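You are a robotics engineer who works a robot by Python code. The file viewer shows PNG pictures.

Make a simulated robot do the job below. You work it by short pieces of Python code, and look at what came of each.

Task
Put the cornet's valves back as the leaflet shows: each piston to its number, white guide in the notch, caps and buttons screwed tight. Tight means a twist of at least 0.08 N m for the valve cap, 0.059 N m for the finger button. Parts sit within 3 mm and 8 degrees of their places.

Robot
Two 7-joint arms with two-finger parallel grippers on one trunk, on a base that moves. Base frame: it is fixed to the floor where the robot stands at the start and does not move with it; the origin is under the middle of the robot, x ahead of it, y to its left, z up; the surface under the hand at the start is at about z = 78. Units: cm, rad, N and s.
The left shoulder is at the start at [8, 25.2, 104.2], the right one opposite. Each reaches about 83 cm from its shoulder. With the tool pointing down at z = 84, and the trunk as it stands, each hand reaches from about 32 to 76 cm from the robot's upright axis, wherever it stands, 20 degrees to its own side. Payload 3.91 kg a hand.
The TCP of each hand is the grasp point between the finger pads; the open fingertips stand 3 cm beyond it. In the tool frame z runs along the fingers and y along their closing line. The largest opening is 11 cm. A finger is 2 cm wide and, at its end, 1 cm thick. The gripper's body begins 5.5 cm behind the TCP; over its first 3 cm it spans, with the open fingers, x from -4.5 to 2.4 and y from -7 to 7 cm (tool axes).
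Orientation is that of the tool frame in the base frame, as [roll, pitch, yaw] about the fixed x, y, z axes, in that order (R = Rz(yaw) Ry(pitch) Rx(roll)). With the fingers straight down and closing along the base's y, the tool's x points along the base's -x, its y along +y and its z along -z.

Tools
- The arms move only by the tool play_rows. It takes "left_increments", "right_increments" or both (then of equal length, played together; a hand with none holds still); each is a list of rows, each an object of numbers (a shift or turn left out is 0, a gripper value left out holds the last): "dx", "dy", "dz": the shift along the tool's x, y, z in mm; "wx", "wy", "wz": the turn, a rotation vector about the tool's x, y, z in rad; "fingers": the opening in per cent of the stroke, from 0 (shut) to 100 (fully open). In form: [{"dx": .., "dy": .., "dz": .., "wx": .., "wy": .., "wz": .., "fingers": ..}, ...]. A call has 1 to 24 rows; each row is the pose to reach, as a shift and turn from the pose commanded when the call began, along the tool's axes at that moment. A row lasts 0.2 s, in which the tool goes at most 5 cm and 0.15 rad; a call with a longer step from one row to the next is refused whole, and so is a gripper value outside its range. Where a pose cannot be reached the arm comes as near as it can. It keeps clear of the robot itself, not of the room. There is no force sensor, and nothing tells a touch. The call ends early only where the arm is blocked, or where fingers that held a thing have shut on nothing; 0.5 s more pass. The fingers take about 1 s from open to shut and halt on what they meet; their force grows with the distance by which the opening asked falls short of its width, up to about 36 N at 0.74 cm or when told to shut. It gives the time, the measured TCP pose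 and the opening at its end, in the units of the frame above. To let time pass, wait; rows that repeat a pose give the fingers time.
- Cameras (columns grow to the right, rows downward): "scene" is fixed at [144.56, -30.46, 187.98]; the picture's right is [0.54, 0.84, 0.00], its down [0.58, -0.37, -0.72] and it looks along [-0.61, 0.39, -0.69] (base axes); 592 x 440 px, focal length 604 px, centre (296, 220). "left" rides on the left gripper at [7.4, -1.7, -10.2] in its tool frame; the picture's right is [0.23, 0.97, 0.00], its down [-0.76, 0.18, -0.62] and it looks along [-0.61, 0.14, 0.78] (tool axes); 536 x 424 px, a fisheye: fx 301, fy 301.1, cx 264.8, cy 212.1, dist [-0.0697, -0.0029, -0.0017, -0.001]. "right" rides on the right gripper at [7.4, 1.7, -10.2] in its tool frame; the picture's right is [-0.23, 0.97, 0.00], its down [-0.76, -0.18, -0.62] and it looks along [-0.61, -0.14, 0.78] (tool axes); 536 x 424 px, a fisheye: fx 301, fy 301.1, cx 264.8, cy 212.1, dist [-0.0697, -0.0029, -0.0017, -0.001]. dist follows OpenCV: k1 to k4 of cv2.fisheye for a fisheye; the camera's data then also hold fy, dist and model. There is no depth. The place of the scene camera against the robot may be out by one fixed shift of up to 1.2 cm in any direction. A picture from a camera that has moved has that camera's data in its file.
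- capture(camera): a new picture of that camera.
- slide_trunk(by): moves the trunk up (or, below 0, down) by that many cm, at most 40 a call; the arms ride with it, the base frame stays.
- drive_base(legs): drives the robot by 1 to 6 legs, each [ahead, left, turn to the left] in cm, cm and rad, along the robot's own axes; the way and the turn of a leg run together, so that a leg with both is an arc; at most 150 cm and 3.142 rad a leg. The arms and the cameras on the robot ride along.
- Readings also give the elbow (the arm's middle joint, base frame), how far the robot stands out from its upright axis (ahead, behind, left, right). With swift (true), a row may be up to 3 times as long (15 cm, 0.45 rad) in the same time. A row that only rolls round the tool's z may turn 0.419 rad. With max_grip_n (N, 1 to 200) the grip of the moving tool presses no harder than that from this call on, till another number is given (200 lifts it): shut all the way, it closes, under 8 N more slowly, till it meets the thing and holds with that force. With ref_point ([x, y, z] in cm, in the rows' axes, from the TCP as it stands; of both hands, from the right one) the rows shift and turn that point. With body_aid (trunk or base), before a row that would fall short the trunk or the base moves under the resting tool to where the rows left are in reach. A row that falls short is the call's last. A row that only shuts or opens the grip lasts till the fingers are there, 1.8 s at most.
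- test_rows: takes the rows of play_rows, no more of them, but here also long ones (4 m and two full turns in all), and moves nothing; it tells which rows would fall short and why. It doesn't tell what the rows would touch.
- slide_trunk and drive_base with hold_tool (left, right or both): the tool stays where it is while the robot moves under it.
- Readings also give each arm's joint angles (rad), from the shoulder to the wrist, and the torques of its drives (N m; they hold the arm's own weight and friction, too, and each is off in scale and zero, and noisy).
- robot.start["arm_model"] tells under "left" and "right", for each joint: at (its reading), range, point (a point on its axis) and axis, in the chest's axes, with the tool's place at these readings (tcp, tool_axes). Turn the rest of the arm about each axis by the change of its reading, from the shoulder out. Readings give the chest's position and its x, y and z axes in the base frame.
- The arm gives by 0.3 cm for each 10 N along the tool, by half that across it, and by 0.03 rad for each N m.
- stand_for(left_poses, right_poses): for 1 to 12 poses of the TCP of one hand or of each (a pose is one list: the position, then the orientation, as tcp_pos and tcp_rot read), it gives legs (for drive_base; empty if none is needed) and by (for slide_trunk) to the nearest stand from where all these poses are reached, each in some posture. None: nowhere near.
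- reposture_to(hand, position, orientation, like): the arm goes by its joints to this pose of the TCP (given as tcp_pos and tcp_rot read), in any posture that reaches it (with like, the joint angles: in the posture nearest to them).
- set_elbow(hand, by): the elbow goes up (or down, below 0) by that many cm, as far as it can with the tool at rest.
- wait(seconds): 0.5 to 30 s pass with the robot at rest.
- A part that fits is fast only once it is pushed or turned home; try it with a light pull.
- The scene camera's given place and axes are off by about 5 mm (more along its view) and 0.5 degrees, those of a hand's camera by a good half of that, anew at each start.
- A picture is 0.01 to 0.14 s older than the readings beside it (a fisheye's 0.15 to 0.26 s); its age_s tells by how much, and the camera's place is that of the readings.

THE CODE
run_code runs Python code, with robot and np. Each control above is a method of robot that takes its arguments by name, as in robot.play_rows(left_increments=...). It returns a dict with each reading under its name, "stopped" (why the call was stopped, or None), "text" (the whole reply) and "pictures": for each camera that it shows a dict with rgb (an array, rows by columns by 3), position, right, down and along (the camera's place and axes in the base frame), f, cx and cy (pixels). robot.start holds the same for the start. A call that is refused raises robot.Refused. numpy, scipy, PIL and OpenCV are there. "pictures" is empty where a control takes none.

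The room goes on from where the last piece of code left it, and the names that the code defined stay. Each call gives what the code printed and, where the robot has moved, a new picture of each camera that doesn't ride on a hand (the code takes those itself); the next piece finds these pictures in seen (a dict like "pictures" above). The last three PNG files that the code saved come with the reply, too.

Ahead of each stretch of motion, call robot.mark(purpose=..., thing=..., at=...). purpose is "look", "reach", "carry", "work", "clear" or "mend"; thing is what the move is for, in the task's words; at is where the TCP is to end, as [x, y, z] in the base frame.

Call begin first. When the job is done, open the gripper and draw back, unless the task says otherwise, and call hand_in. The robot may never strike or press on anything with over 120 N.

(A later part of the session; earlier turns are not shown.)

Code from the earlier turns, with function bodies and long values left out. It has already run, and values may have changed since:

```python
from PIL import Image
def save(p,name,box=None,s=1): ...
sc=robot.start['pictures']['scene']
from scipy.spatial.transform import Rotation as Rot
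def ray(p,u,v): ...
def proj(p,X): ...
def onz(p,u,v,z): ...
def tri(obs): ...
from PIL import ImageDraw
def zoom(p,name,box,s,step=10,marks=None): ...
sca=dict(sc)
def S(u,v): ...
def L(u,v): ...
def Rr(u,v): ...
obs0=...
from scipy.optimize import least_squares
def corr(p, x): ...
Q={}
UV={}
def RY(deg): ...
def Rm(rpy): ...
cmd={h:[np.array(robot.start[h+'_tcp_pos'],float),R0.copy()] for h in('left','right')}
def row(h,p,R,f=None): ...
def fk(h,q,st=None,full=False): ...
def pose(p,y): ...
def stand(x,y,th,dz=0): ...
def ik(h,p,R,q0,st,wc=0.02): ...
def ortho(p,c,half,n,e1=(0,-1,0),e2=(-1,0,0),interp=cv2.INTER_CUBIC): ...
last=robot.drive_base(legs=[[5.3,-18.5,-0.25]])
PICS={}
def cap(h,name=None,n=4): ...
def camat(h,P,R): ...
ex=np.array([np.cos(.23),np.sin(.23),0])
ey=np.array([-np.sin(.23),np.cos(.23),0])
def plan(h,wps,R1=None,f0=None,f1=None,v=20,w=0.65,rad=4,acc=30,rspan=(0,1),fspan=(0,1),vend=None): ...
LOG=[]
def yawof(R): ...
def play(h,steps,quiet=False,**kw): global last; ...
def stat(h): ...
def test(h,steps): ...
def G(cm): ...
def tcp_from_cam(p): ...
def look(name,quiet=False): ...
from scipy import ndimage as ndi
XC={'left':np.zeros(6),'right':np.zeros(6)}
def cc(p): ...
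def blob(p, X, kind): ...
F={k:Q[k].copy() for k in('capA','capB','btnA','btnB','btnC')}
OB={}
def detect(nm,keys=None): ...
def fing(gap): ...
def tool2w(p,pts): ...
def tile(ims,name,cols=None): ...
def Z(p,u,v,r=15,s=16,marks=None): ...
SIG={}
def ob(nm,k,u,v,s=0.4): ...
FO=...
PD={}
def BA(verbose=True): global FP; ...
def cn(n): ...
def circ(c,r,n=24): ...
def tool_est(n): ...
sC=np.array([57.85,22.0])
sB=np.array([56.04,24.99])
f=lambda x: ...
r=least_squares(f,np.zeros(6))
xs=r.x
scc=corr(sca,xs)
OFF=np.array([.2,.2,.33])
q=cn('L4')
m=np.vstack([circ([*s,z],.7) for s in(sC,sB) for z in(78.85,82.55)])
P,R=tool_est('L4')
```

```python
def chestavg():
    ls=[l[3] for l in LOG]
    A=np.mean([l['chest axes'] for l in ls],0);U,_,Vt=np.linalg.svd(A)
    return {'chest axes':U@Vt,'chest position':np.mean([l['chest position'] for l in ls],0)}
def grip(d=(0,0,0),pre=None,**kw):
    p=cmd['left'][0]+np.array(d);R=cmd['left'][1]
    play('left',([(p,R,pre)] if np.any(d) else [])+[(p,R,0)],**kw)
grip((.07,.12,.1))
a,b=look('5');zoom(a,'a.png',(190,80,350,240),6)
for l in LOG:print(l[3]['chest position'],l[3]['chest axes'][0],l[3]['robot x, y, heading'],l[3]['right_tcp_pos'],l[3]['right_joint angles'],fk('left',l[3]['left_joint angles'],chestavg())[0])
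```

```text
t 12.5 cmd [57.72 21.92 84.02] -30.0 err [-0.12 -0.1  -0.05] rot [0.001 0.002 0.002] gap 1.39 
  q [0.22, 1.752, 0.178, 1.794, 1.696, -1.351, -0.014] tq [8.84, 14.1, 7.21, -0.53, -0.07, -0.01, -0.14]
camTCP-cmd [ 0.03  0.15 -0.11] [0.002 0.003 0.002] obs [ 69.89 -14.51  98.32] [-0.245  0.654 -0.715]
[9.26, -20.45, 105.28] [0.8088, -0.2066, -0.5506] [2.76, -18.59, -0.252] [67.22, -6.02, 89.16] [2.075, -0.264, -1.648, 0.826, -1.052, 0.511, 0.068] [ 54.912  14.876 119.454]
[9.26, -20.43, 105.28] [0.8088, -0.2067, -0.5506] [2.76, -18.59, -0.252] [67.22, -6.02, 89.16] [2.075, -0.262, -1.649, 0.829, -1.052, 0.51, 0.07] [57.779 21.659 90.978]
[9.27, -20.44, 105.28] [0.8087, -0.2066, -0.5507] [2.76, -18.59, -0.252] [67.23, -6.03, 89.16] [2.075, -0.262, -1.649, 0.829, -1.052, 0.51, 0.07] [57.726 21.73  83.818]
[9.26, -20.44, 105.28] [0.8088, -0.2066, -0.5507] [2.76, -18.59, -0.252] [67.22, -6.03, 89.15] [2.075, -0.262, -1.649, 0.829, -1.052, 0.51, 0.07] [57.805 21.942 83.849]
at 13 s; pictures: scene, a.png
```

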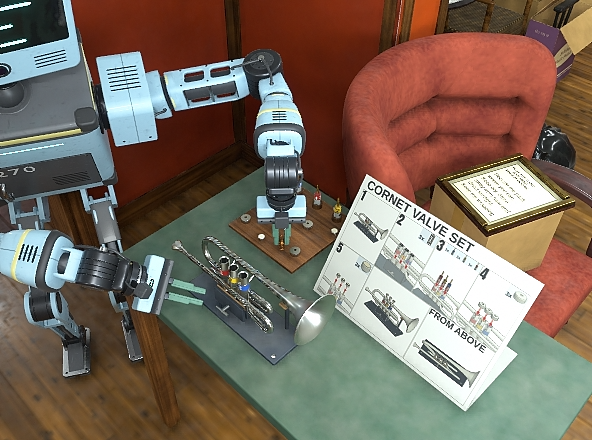

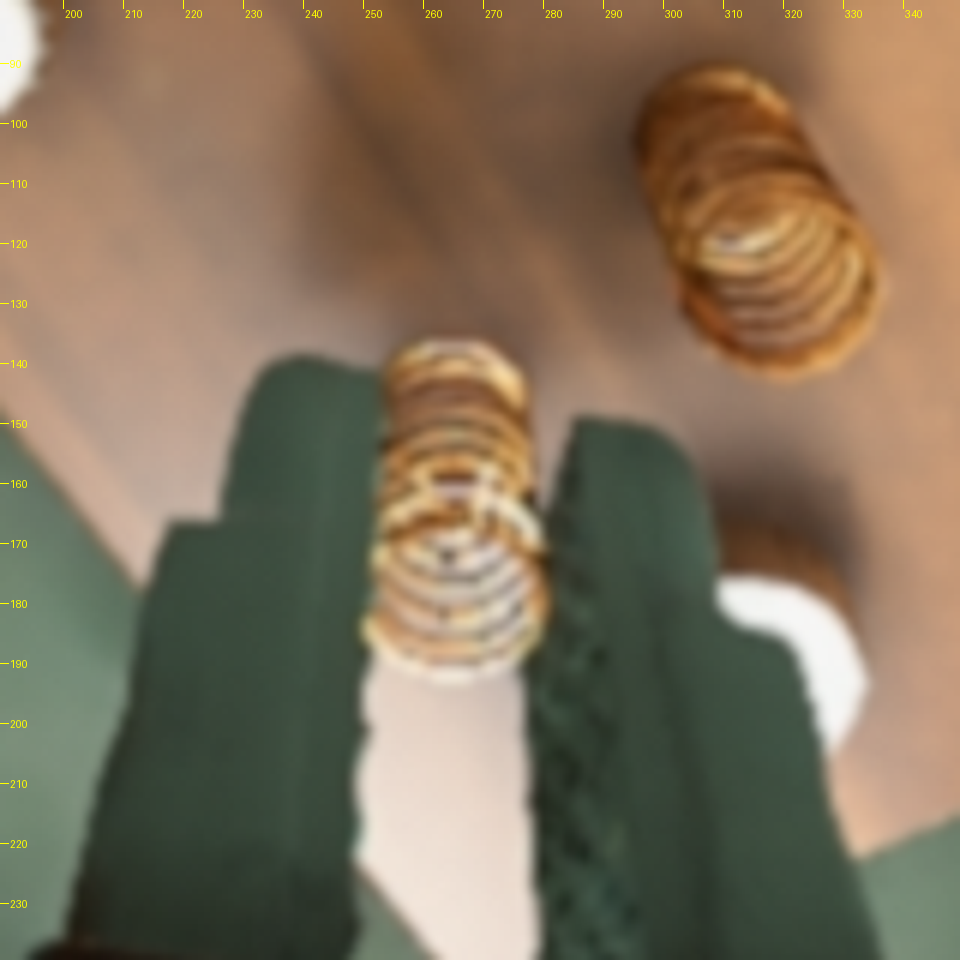

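```python
YW=13.2
def carry(xy,z,yaw,top=None,**kw):
    p=cmd['left'][0];top=top or z+2
    play('left',plan('left',[[p[0],p[1],top-1],[xy[0],xy[1],top],[xy[0],xy[1],z]],RY(yaw),rad=[8,2.5],rspan=(.15,.9),**kw))
OFF=np.array([.1,.1,.1])
robot.mark(purpose='carry',thing='valve spring',at=[70.4,5.1,95])
carry(F['c3'][:2]-OFF[:2],97.5,YW)
a,b=look('6')
def side(b,c=None,half=(6,5),n=1200,marks=None):
    c=np.array(F['c2'] if c is None else c,float);q=corr(b,XC['right']+PD['R2'])
    q0=cn('R2')
    for k in('position','right','down','along'):q[k]=q0[k]
    o=Image.fromarray(ortho(q,c,half,n,ex,(0,0,-1)));d=ImageDraw.Draw(o);s=(n-1)/(2*half[0])
    for i in np.arange(-int(half[0]),half[0]):d.line([(i+half[0])*s,0,(i+half[0])*s,10],fill='cyan');d.text(((i+half[0])*s+2,10),'%g'%i,fill='cyan')
    for i in np.arange(np.ceil(c[2]-half[1]),c[2]+half[1]):Y=(c[2]-i+half[1])*s;d.line([0,Y,10,Y],fill='cyan');d.text((12,Y-5),'%g'%i,fill='cyan')
    if marks is not None:
        for m in marks:
            dd=m-q['position'];X=q['position']+dd*((c-q['position'])@ey)/(dd@ey)-c;u=(X@ex+half[0])*s;v=(half[1]-X[2])*s
            d.ellipse([u-1.2,v-1.2,u+1.2,v+1.2],fill='magenta')
    return o
side(b,F['c2']+[0,0,2],marks=np.vstack([circ(F[k],1.1) for k in('c1','c2','c3')])).save('a.png')
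zoom(a,'b.png',(190,20,350,220),6,marks=proj(cc(a),np.vstack([circ(F[k],1.1) for k in('c1','c2','c3')])))
```

```text
t 15.4 cmd [70.34  4.93 97.5 ] 13.2 err [ 0.02 -0.06 -0.09] rot [ 0.002 -0.002 -0.001] gap 1.39 
  q [-0.288, 2.398, 0.731, 1.299, 2.135, -1.429, 0.78] tq [17.18, 6.12, 6.05, -3.75, -0.02, 0.07, -0.18]
camTCP-cmd [ 0.05 -0.05  0.06] [ 0.001 -0.002 -0.   ] obs [ 69.88 -14.51  98.34] [-0.245  0.654 -0.715]
at 15 s; pictures: scene, a.png, b.png
```

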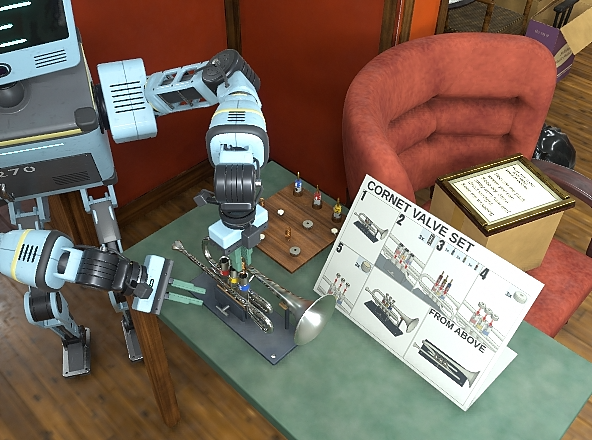

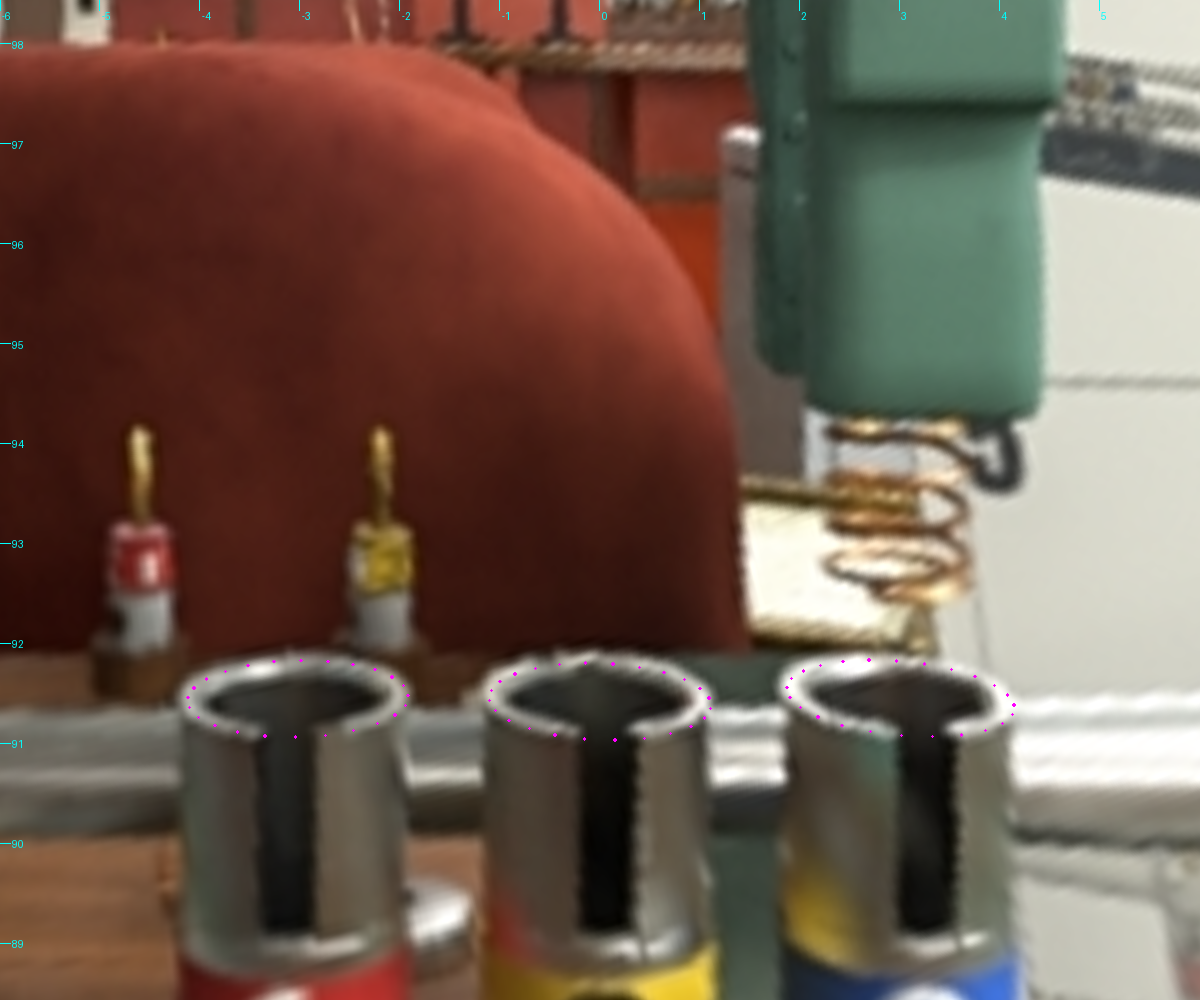

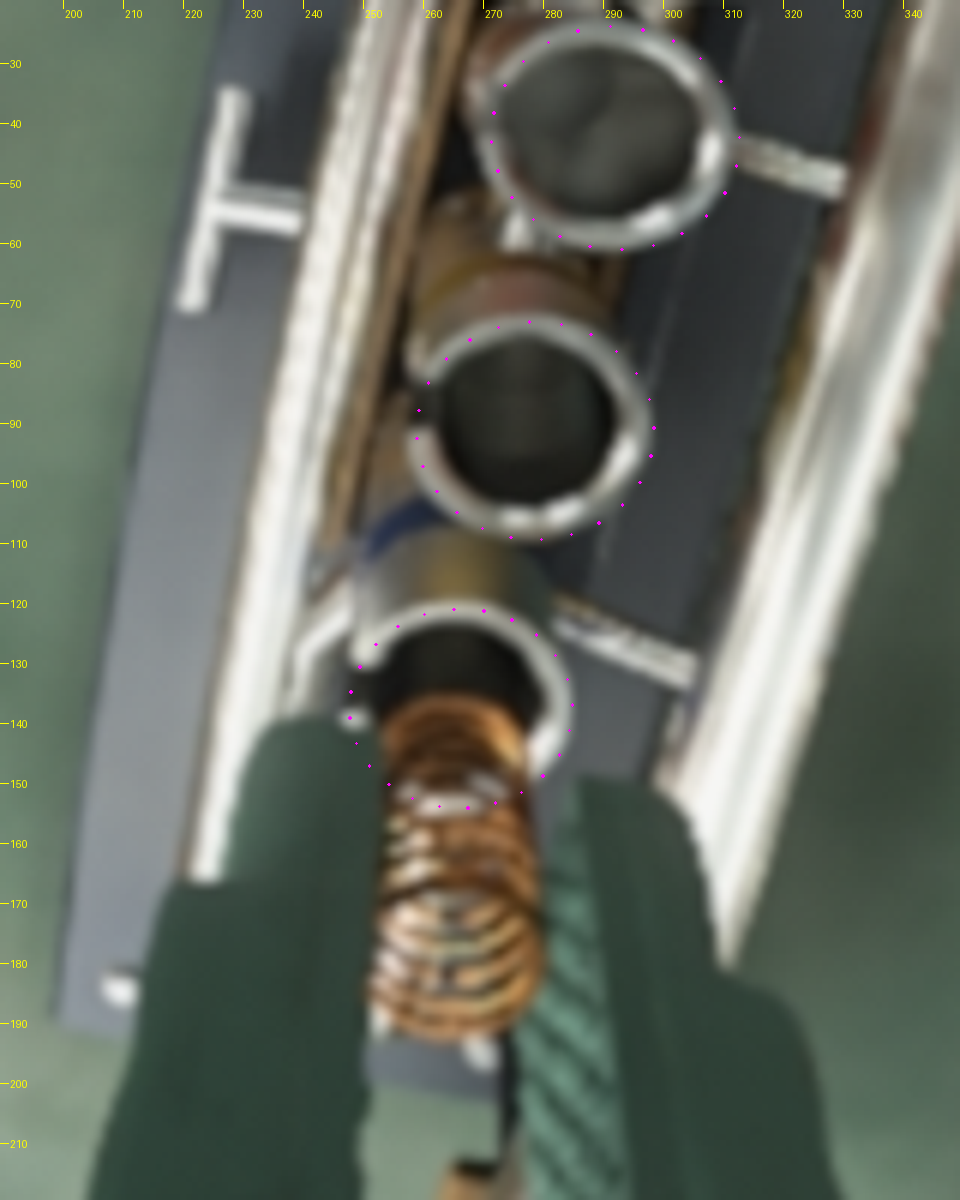

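```python
def gray(p): return p['rgb'].astype(np.float32).mean(2)
def samp(img,uv): return ndi.map_coordinates(img,[uv[...,1],uv[...,0]],order=3,mode='nearest')
def ringfit(q,c,r0,pol=1,angs=None,w=.22,img=None):
    g=gray(q) if img is None else img;c=np.array(c,float)
    angs=np.radians(YW+(np.arange(-55,236,6) if angs is None else np.array(angs)))
    for it in range(3):
        rs=np.linspace(r0-w,r0+w,45);D=np.stack([np.cos(angs),np.sin(angs),0*angs],1)
        X=c+rs[None,:,None]*D[:,None,:];v=samp(g,proj(q,X.reshape(-1,3))).reshape(len(angs),-1)
        d=pol*np.gradient(v,axis=1);ww=np.clip(d-.6*d.max(1,keepdims=True),0,None)+1e-9;re=(ww*rs).sum(1)/ww.sum(1)
        r=least_squares(lambda x:x[0]*D[:,0]+x[1]*D[:,1]+x[2]-re,[0,0,r0],loss='cauchy',f_scale=.02)
        c[:2]+=r.x[:2]
    return c,r.x[2],np.median(np.abs(r.fun))
for k in('c1','c2'):
    c,r,e=ringfit(cc(a),F[k],.85);print(k,c-F[k],r,e);ob('L6',k,*proj(cc(a),c),.2)
BA(False);print(tool_est('L6')[0]-F['c3'],tool_est('L6')[0]-cmd['left'][0],[F[k] for k in('c1','c2','c3')])
d=F['c3']-tool_est('L6')[0];d[2]=0
assert np.linalg.norm(d)<.15
play('left',plan('left',[cmd['left'][0]+(d@ey)*ey+[0,0,-2.5]],v=4,acc=10))
a,b=look('7')
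s1=side(b,F['c3']+[0,0,.5],(3,4),600)
tile([s1,zoom(a,None,(215,60,315,195),6)],'a.png')
```

```text
c1 [ 0.032 -0.15   0.   ] 0.8921216679601204 0.018767169894898017
c2 [-0.032 -0.128  0.   ] 0.8600340389222165 0.006721047913921363
cost 19.5 191 XC {'left': [0.0002, 0.0018, 0.0037, -0.0583, 0.2313, 0.1758], 'right': [-0.0046, 0.0063, 0.0009, 0.1572, 0.0287, 0.0598]} sd [0.0028, 0.0024, 0.0018, 0.0397, 0.0639, 0.0796] fp [-0.02   0.079 -0.043]
fing [ 0.3  0.7  0.6 -0.4  0.1 -0.  -0.3 -0.2 -1.  -0.1 -1.  -0.3 -0.6 -0.3
  0.5  0.4]
[-0.057 -0.034  6.171] [0.044 0.02  0.108] [array([64.623,  3.596, 91.436]), array([67.516,  4.318, 91.397]), array([70.44 ,  4.987, 91.437])]
t 16.7 cmd [70.33  4.95 95.  ] 13.2 err [-0.05  0.14  0.06] rot [ 0.002 -0.002 -0.001] gap 1.39 
  q [-0.319, 2.386, 0.719, 1.325, 2.119, -1.379, 0.789] tq [17.5, 5.27, 6.04, -3.31, -0.13, -0.09, -0.18]
camTCP-cmd [-0.05  0.1   0.  ] [ 0.002  0.002 -0.002] obs [ 69.88 -14.51  98.33] [-0.245  0.654 -0.715]
at 17 s; pictures: scene, a.png
```

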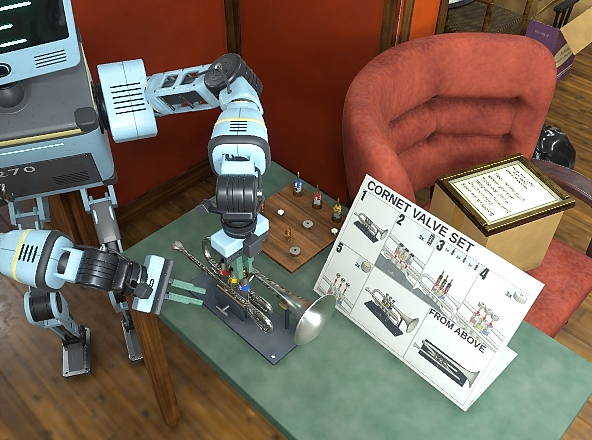

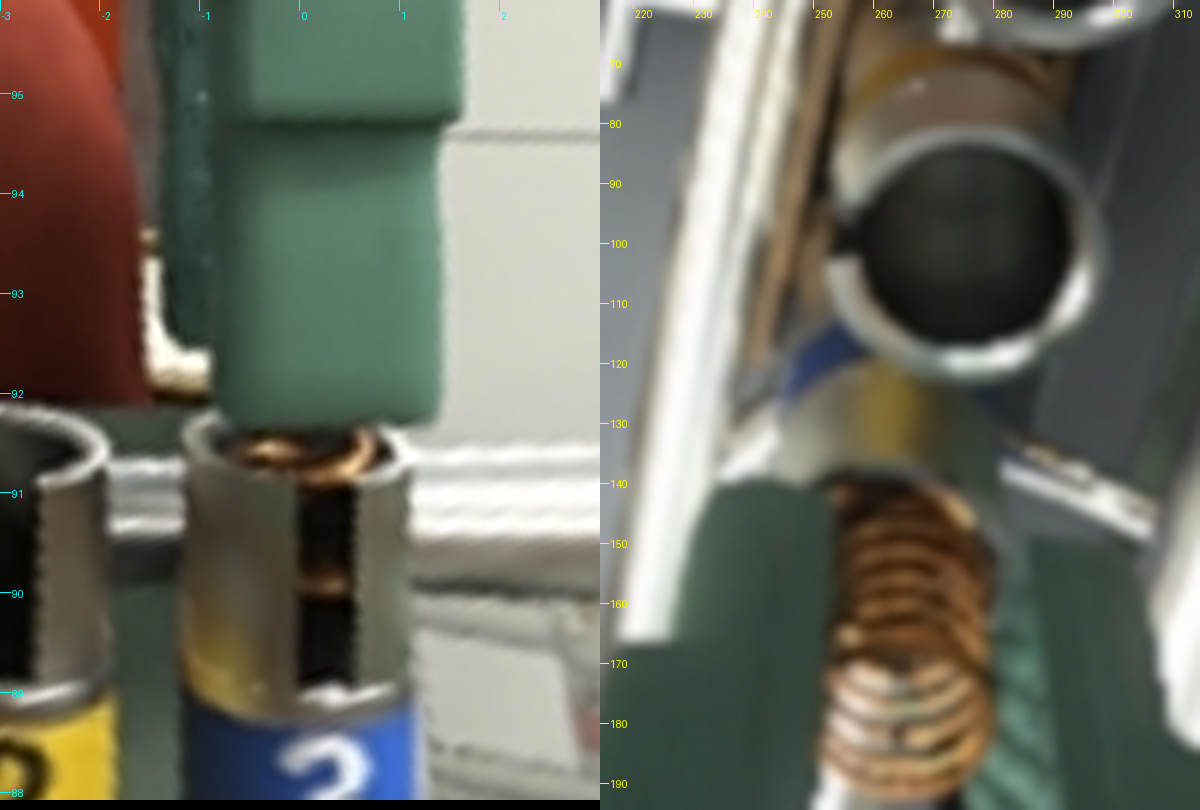

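```python
def fingers(cm,**kw): play('left',[(cmd['left'][0],cmd['left'][1],G(cm))],**kw)
for k in('c1','c2'):
    c,r,e=ringfit(cc(a),F[k],.87);print(k,c-F[k],r,e);ob('L7',k,*proj(cc(a),c),.2)
robot.mark(purpose='clear',thing='valve spring',at=[70.3,5,95])
fingers(2.8)
a,b=look('8')
tile([side(b,F['c3']+[0,0,.5],(3,4),600),zoom(a,None,(215,60,315,195),6)],'a.png')
```

```text
c1 [-0.134 -0.098  0.   ] 0.8722782511778343 0.012157785049601633
c2 [-0.187 -0.128  0.   ] 0.8847406672103859 0.01046752124397532
t 17.3 cmd [70.33  4.95 95.  ] 13.2 err [-0.04  0.17  0.05] rot [ 0.002 -0.002 -0.001] gap 2.8 
  q [-0.319, 2.386, 0.719, 1.325, 2.119, -1.379, 0.789] tq [17.32, 5.36, 6.25, -3.17, -0.07, -0.02, -0.14]
camTCP-cmd [-0.05  0.13  0.  ] [ 0.002  0.002 -0.001] obs [ 69.89 -14.51  98.32] [-0.245  0.654 -0.715]
at 18 s; pictures: scene, a.png
```

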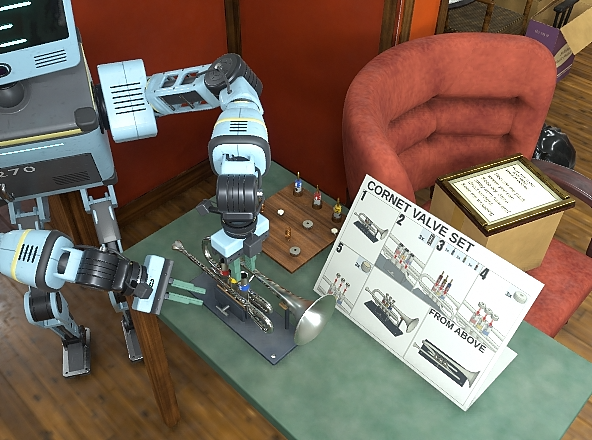

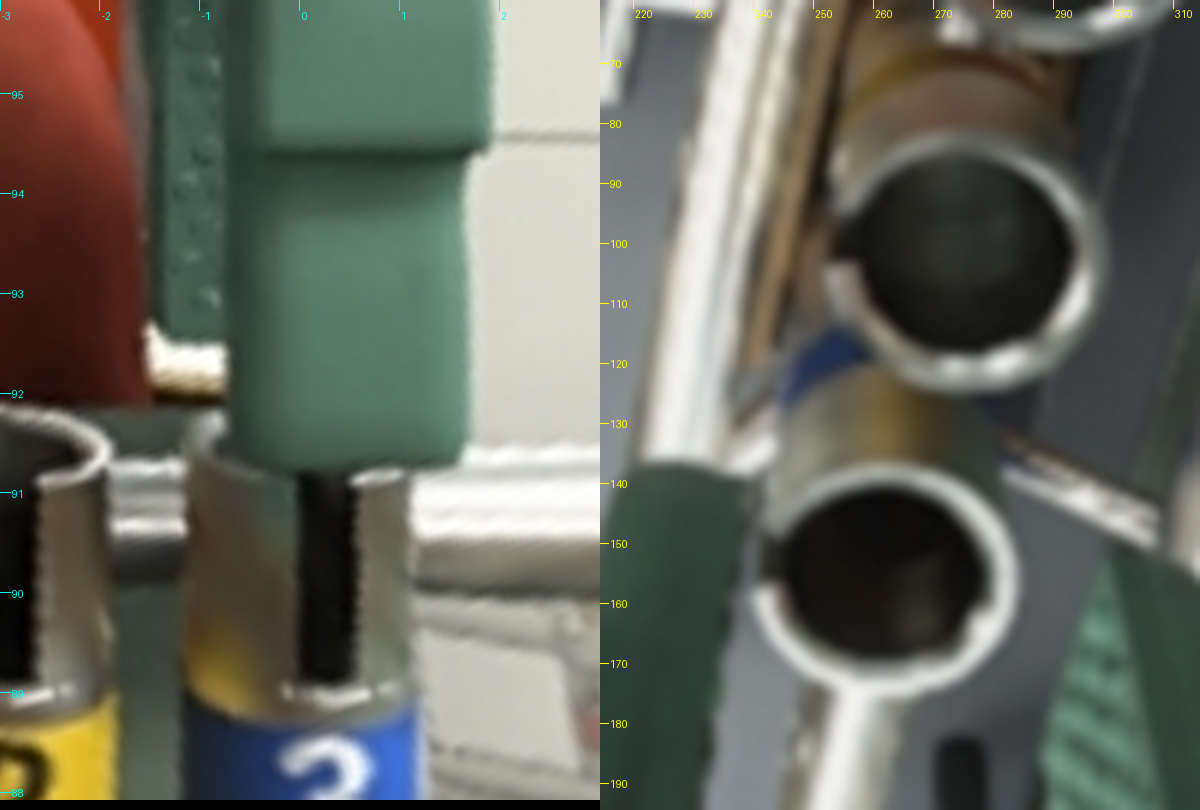

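```python
c,r,e=ringfit(cc(a),F['c3'],.87);print(c-F['c3'],r,e);ob('L7','c3',*proj(cc(a),c),.2)
def reach(xy,z,yaw,gap,lift=2.5,**kw):
    p=cmd['left'][0]
    play('left',plan('left',[[p[0],p[1],p[2]+lift],[xy[0],xy[1],max(p[2]+lift-1,z+3)],[xy[0],xy[1],z]],RY(yaw),rad=[2.5,7],rspan=(.08,.9),f1=G(gap),fspan=(.2,1),**kw))
OFF=np.array([.1,.1,.1])
robot.mark(purpose='reach',thing='valve spring',at=[56,25,84.1])
reach(sB-OFF[:2],87.5,YW,2.8)
a,b=look('9');detect('L9');BA()
def table():
    for n in PD:
        if n[0]=='L' and 'cmd' in PICS[n]:
            p=PICS[n];c=p['cmd'][0];v,Rv=tool_est(n);f_,Rf=fk('left',p['st']['left_joint angles'],chestavg())
            print(n,c.round(1),'vis-cmd',(v-c).round(2),'vis-fk',(v-f_).round(2),'vis-cam',(v-tcp_from_cam(p)[0]).round(2),'vis-tcp',(v-p['st']['left_tcp_pos']).round(2),'rotfk',Rot.from_matrix(Rf@p['cmd'][1].T).as_rotvec().round(3))
table();save(a,'a.png',None,2)
q=cn('L9');zoom(q,'b.png',(220,80,320,180),10,marks=proj(q,np.vstack([circ([*sB,z],.7) for z in(78.85,82.45)])))
```

```text
[-0.088 -0.038  0.   ] 0.9119537091633826 0.01480305577170038
t 20.3 cmd [55.94 24.89 87.5 ] 13.2 err [-0.07  0.11 -0.11] rot [ 0.003  0.001 -0.002] gap 2.8 
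  q [0.307, 1.471, 0.422, 1.806, 1.508, -1.737, 0.675] tq [7.94, 14.63, 7.3, 1.52, -0.16, -0.06, -0.19]
camTCP-cmd [ 0.03 -0.01 -0.11] [ 0.002  0.003 -0.001] obs [ 69.89 -14.52  98.33] [-0.245  0.654 -0.715]
L9 capB [356.02 156.26] 1.267 [-0.61 -1.92] 
L9 btnA [369.42  41.93] 0.804 [-1.07 -1.94] 
L9 btnB [198.47  48.77] 0.805 [-1.29 -1.6 ] 
L9 btnC [358.22 231.42] 0.73 [ 1.38 -1.65] skip
cost 25.8 215 XC {'left': [0.0008, 0.0014, 0.0035, -0.0525, 0.2489, 0.1791], 'right': [-0.0044, 0.006, 0.0005, 0.1639, 0.0514, 0.0148]} sd [0.0027, 0.0023, 0.0018, 0.0382, 0.0626, 0.0795] fp [-0.025  0.079 -0.053]
blueTip [43.01 36.08 86.43] [0.09 0.12 0.16]
btnA [47.7  27.85 80.07] [0.07 0.07 0.14]
btnB [52.84 19.15 80.04] [0.06 0.06 0.14]
btnC [60.58 35.67 80.05] [0.09 0.09 0.14]
c1 [64.59  3.57 91.47] [0.06 0.05 0.1 ]
c2 [67.45  4.27 91.42] [0.06 0.05 0.1 ]
c3 [70.44  4.99 91.48] [0.07 0.06 0.1 ]
capA [44.77 19.07 80.05] [0.07 0.07 0.14]
capB [54.92 31.4  80.1 ] [0.07 0.07 0.13]
capC [61.11 23.8  80.  ] [0.08 0.06 0.16]
redTip [49.82 37.68 86.44] [0.08 0.1  0.14]
yelTip [56.62 39.23 86.43] [0.07 0.1  0.13]
L0 [ 0.    -0.     0.001  0.081 -0.093 -0.037]
L1 [ 0.    -0.    -0.001 -0.01  -0.052  0.119]
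L3 [-0.    -0.    -0.    -0.115  0.076 -0.137]
L4 [-0.     0.     0.     0.008  0.02  -0.068]
L6 [ 0.     0.     0.     0.063 -0.039  0.024]
L7 [-0.     0.    -0.     0.018  0.115  0.037]
L9 [-0.    -0.     0.     0.045  0.08   0.01 ]
R0 [ 0.    -0.001  0.001 -0.114 -0.05   0.096]
R1 [-0.     0.    -0.    -0.016  0.005 -0.046]
R2 [-0.     0.001 -0.     0.147  0.001  0.019]
fing [ 0.3  0.6  0.7 -0.3  0.  -0.1 -0.3 -0.2 -0.9 -0.1 -1.  -0.4 -0.5 -0.4
  0.4  0.4]
L3 [57.6 21.6 91. ] vis-cmd [0.16 0.13 0.27] vis-fk [-0.03  0.1   0.2 ] vis-cam [-0.06 -0.1   0.16] vis-tcp [ 0.01 -0.01  0.31] rotfk [0.001 0.    0.001]
L4 [57.6 21.8 83.9] vis-cmd [0.06 0.01 0.03] vis-fk [-0.04  0.1   0.04] vis-cam [-0.02  0.02  0.07] vis-tcp [0.16 0.22 0.17] rotfk [0.001 0.    0.001]
L6 [70.3  4.9 97.5] vis-cmd [ 0.   -0.    0.01] vis-fk [-0.04  0.04  0.04] vis-cam [-0.04  0.05 -0.04] vis-tcp [-0.02  0.06  0.1 ] rotfk [ 0.002 -0.001  0.   ]
L7 [70.3  5.  95. ] vis-cmd [0.04 0.17 0.04] vis-fk [-0.04  0.11  0.02] vis-cam [0.09 0.07 0.04] vis-tcp [ 0.09  0.03 -0.02] rotfk [ 0.002 -0.    -0.001]
L9 [55.9 24.9 87.5] vis-cmd [ 0.07  0.06 -0.06] vis-fk [0.03 0.04 0.14] vis-cam [0.04 0.07 0.04] vis-tcp [ 0.14 -0.05  0.05] rotfk [ 0.003  0.002 -0.001]
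at 20 s; pictures: scene, a.png, b.png
```

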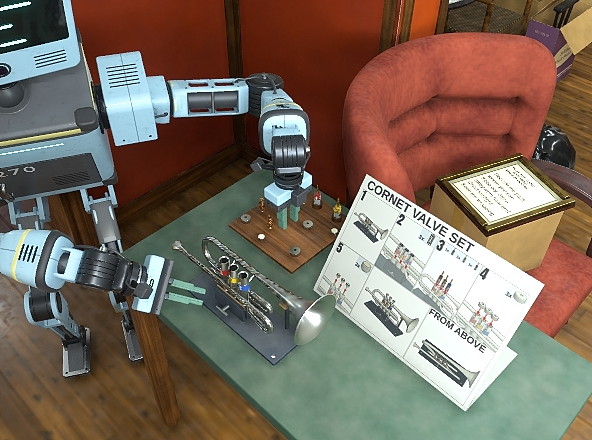

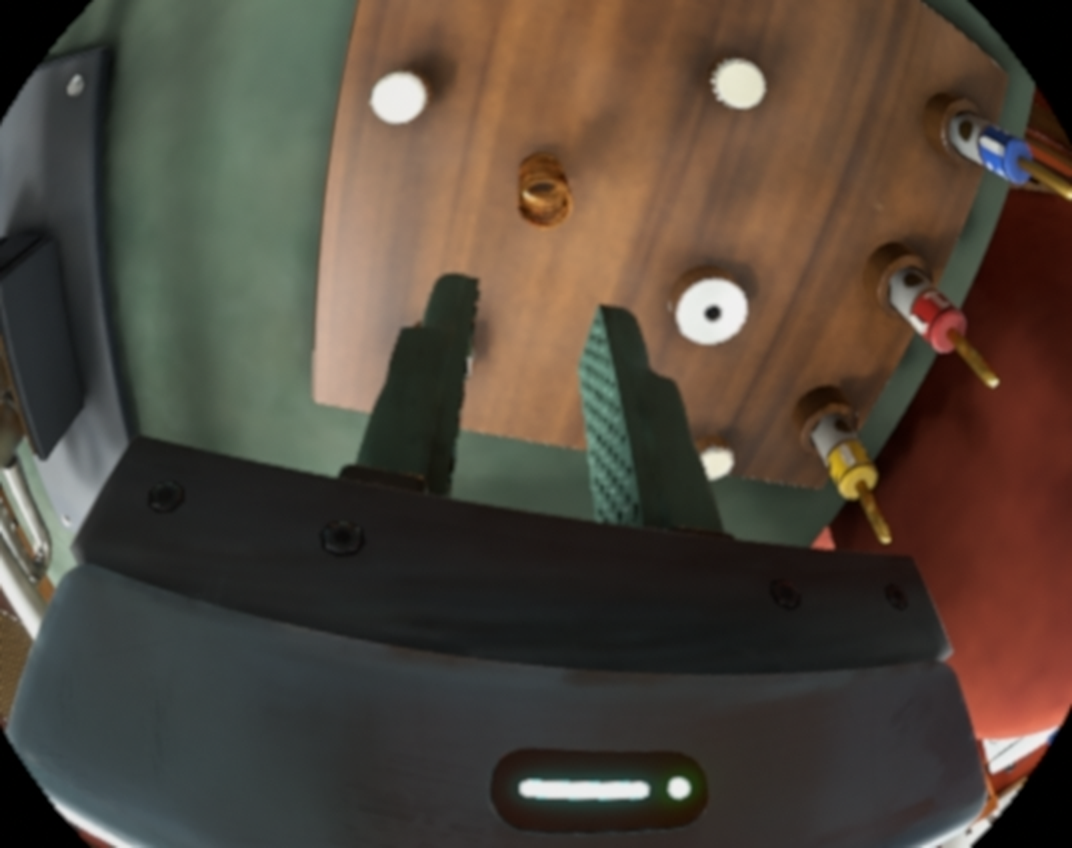

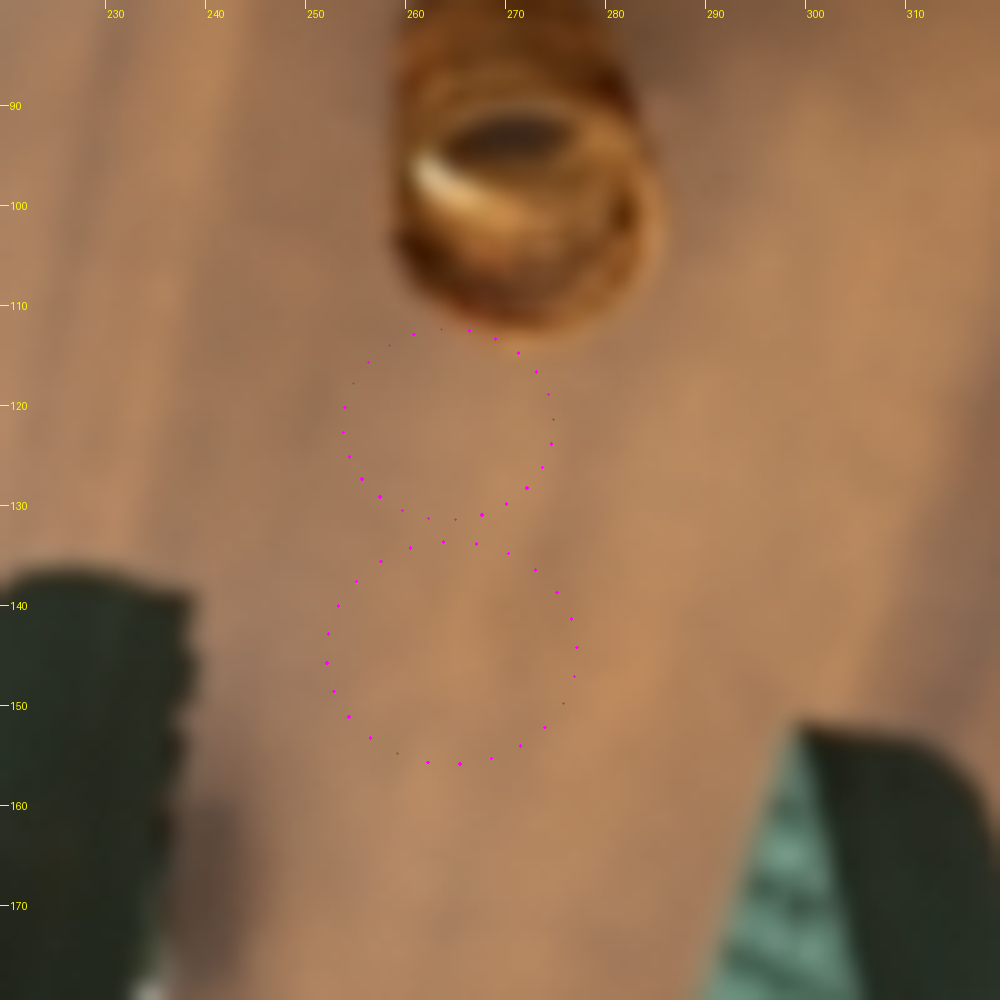

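```python
import time
ims=[]
for i in range(6):
    r=robot.capture(camera='left');print(r['taken'],r['text'][:80]);ims.append(zoom(r['pictures']['left'],None,(240,60,300,125),7))
tile(ims,'a.png',3)
s=robot.capture(camera='scene')['pictures']['scene']
tile([zoom(sca,None,(235,185,315,260),8),zoom(s,None,(235,185,315,260),8)],'b.png')
print(onz(q,272.3,101,82.45))
```

```text
taken
 taken
 taken
 taken
 taken
 taken
[53.511 24.19  82.45 ]
at 20 s; pictures: a.png, b.png
```

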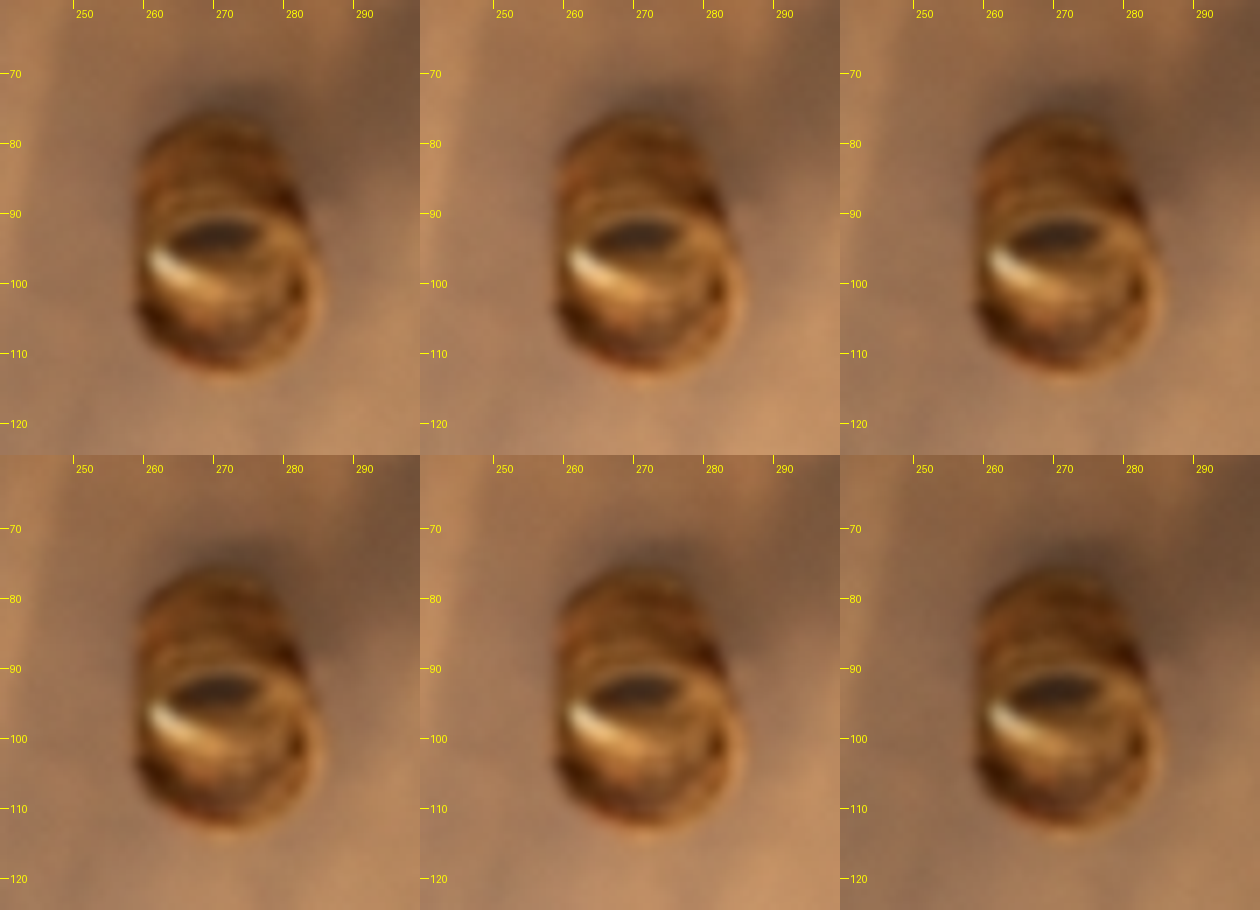

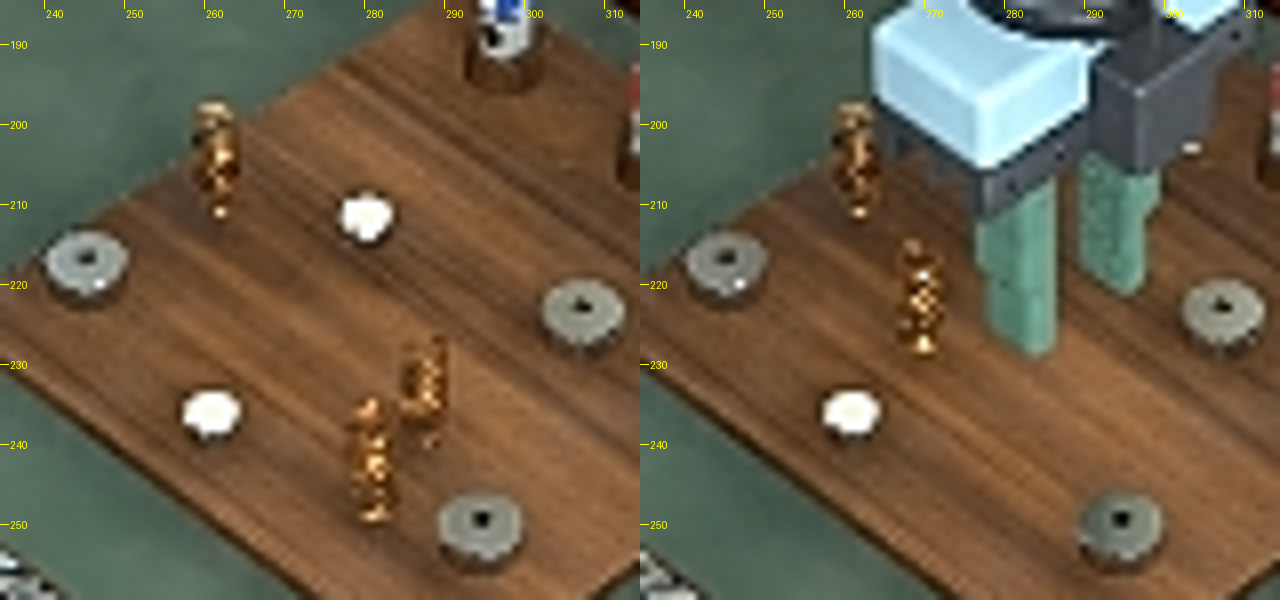

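```python
print(onz(scc,269.7,226.5,78.85),s['age_s'],r['pictures']['left']['age_s'])
last=robot.wait(seconds=0.5);print(last['clock'])
a,b=look('10');s=robot.capture(camera='scene')['pictures']['scene']
save(a,'a.png',None,2);zoom(s,'b.png',(225,165,355,275),8)
```

```text
[49.971 23.356 78.85 ] 0.04 0.222
20.9
camTCP-cmd [ 0.03 -0.02 -0.06] [ 0.001  0.003 -0.001] obs [ 69.89 -14.51  98.33] [-0.245  0.654 -0.715]
at 21 s; pictures: scene, a.png, b.png
```

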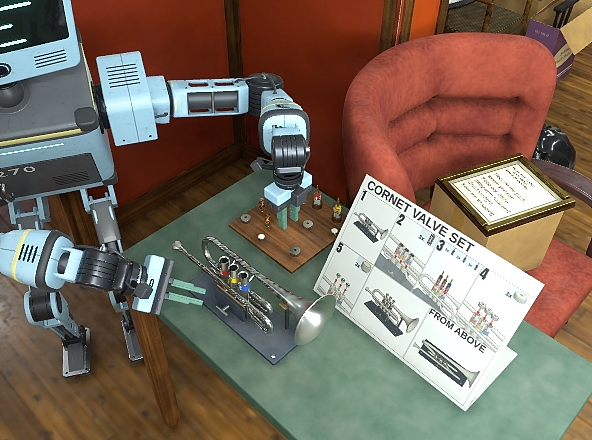

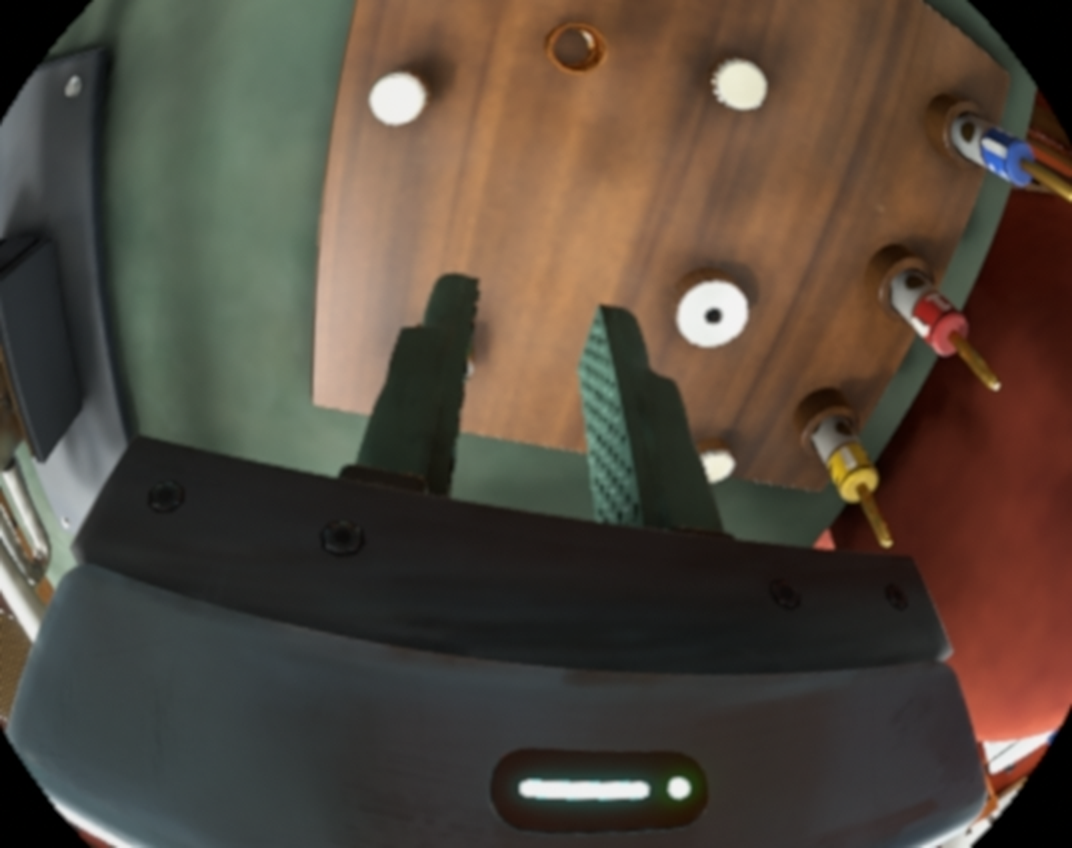

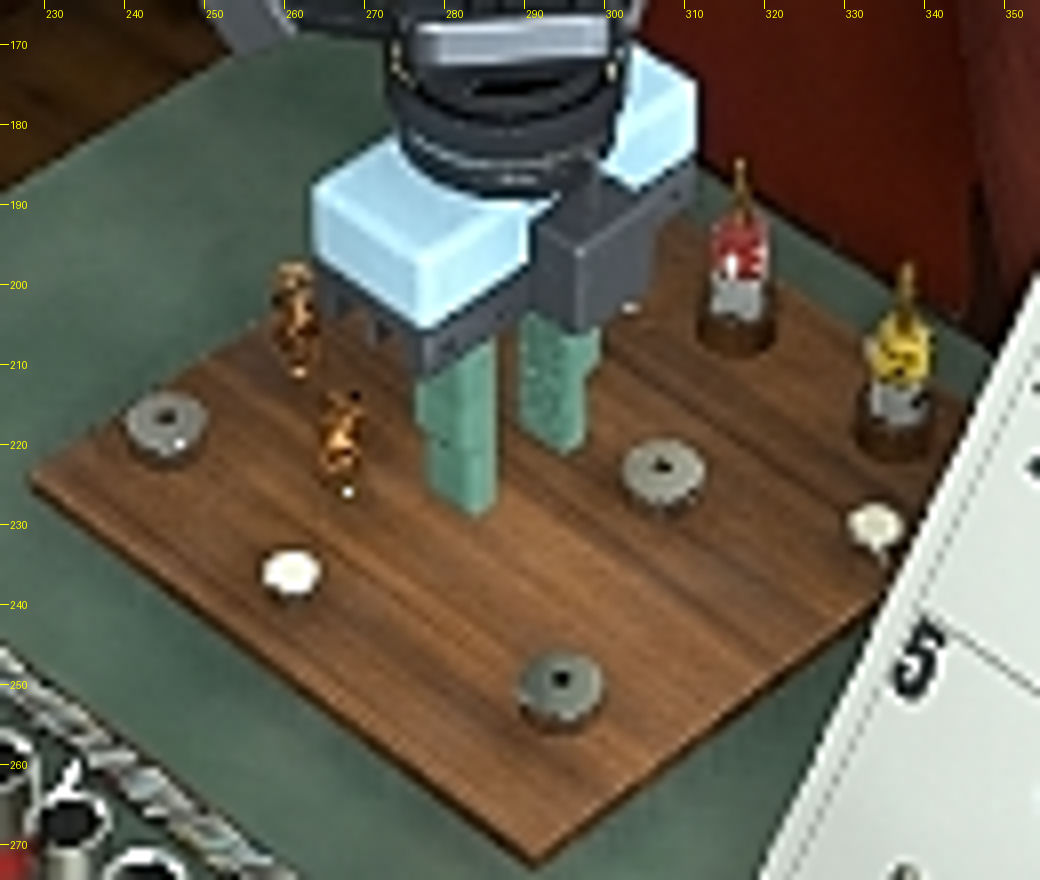

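```python
for k in [k for k in OB if k[0]=='L9']:del OB[k]
del PD['L9']
detect('L10',['capB','btnA','btnB'])
for k in('btnA','btnB'):OB[('L10',k)]=blob(a,F[k],'btn')[0]
BA(False);q=cn('L10')
sB=onz(q,288,23.5,82.45)[:2];print(sB,onz(scc,267.3,224.3,78.85))
OFF=np.array([.03,.05,.0])
robot.mark(purpose='reach',thing='valve spring',at=[*sB.round(1),84.1])
play('left',plan('left',[[*(sB-OFF[:2]),87.]],v=12,acc=20))
a,b=look('11');q=cc(a)
save(a,'a.png',None,2);zoom(q,'b.png',(220,80,320,180),10,marks=proj(q,np.vstack([circ([*sB,z],.7) for z in(78.85,82.45)])))
```

```text
L10 capB [356.31 157.59] 1.28 [-0.35  0.33] 
L10 btnA [370.11  42.49] 0.813 [-0.22 -0.56] 
L10 btnB [197.86  49.25] 0.816 [-1.76 -0.3 ] 
cost 25.7 215 XC {'left': [0.0009, 0.0011, 0.0035, -0.0471, 0.2464, 0.1848], 'right': [-0.0043, 0.0059, 0.0009, 0.1643, 0.0519, 0.0031]} sd [0.0027, 0.0023, 0.0018, 0.0381, 0.0621, 0.0789] fp [-0.025  0.079 -0.047]
fing [ 0.2  0.6  0.7 -0.3 -0.  -0.1 -0.3 -0.2 -0.9 -0.1 -1.  -0.4 -0.4 -0.4
  0.3  0.4]
[49.285 22.927] [48.962 23.236 78.85 ]
t 22.5 cmd [49.26 22.88 87.  ] 13.2 err [0.15 0.1  0.01] rot [ 0.003 -0.003 -0.001] gap 2.8 
  q [0.049, 1.265, 0.801, 2.08, 1.449, -1.908, 0.777] tq [4.82, 13.04, 6.58, 1.94, 0.06, 0.13, -0.11]
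camTCP-cmd [0.07 0.11 0.12] [ 0.002 -0.003 -0.002] obs [ 69.88 -14.5   98.32] [-0.245  0.654 -0.715]
at 23 s; pictures: scene, a.png, b.png
```

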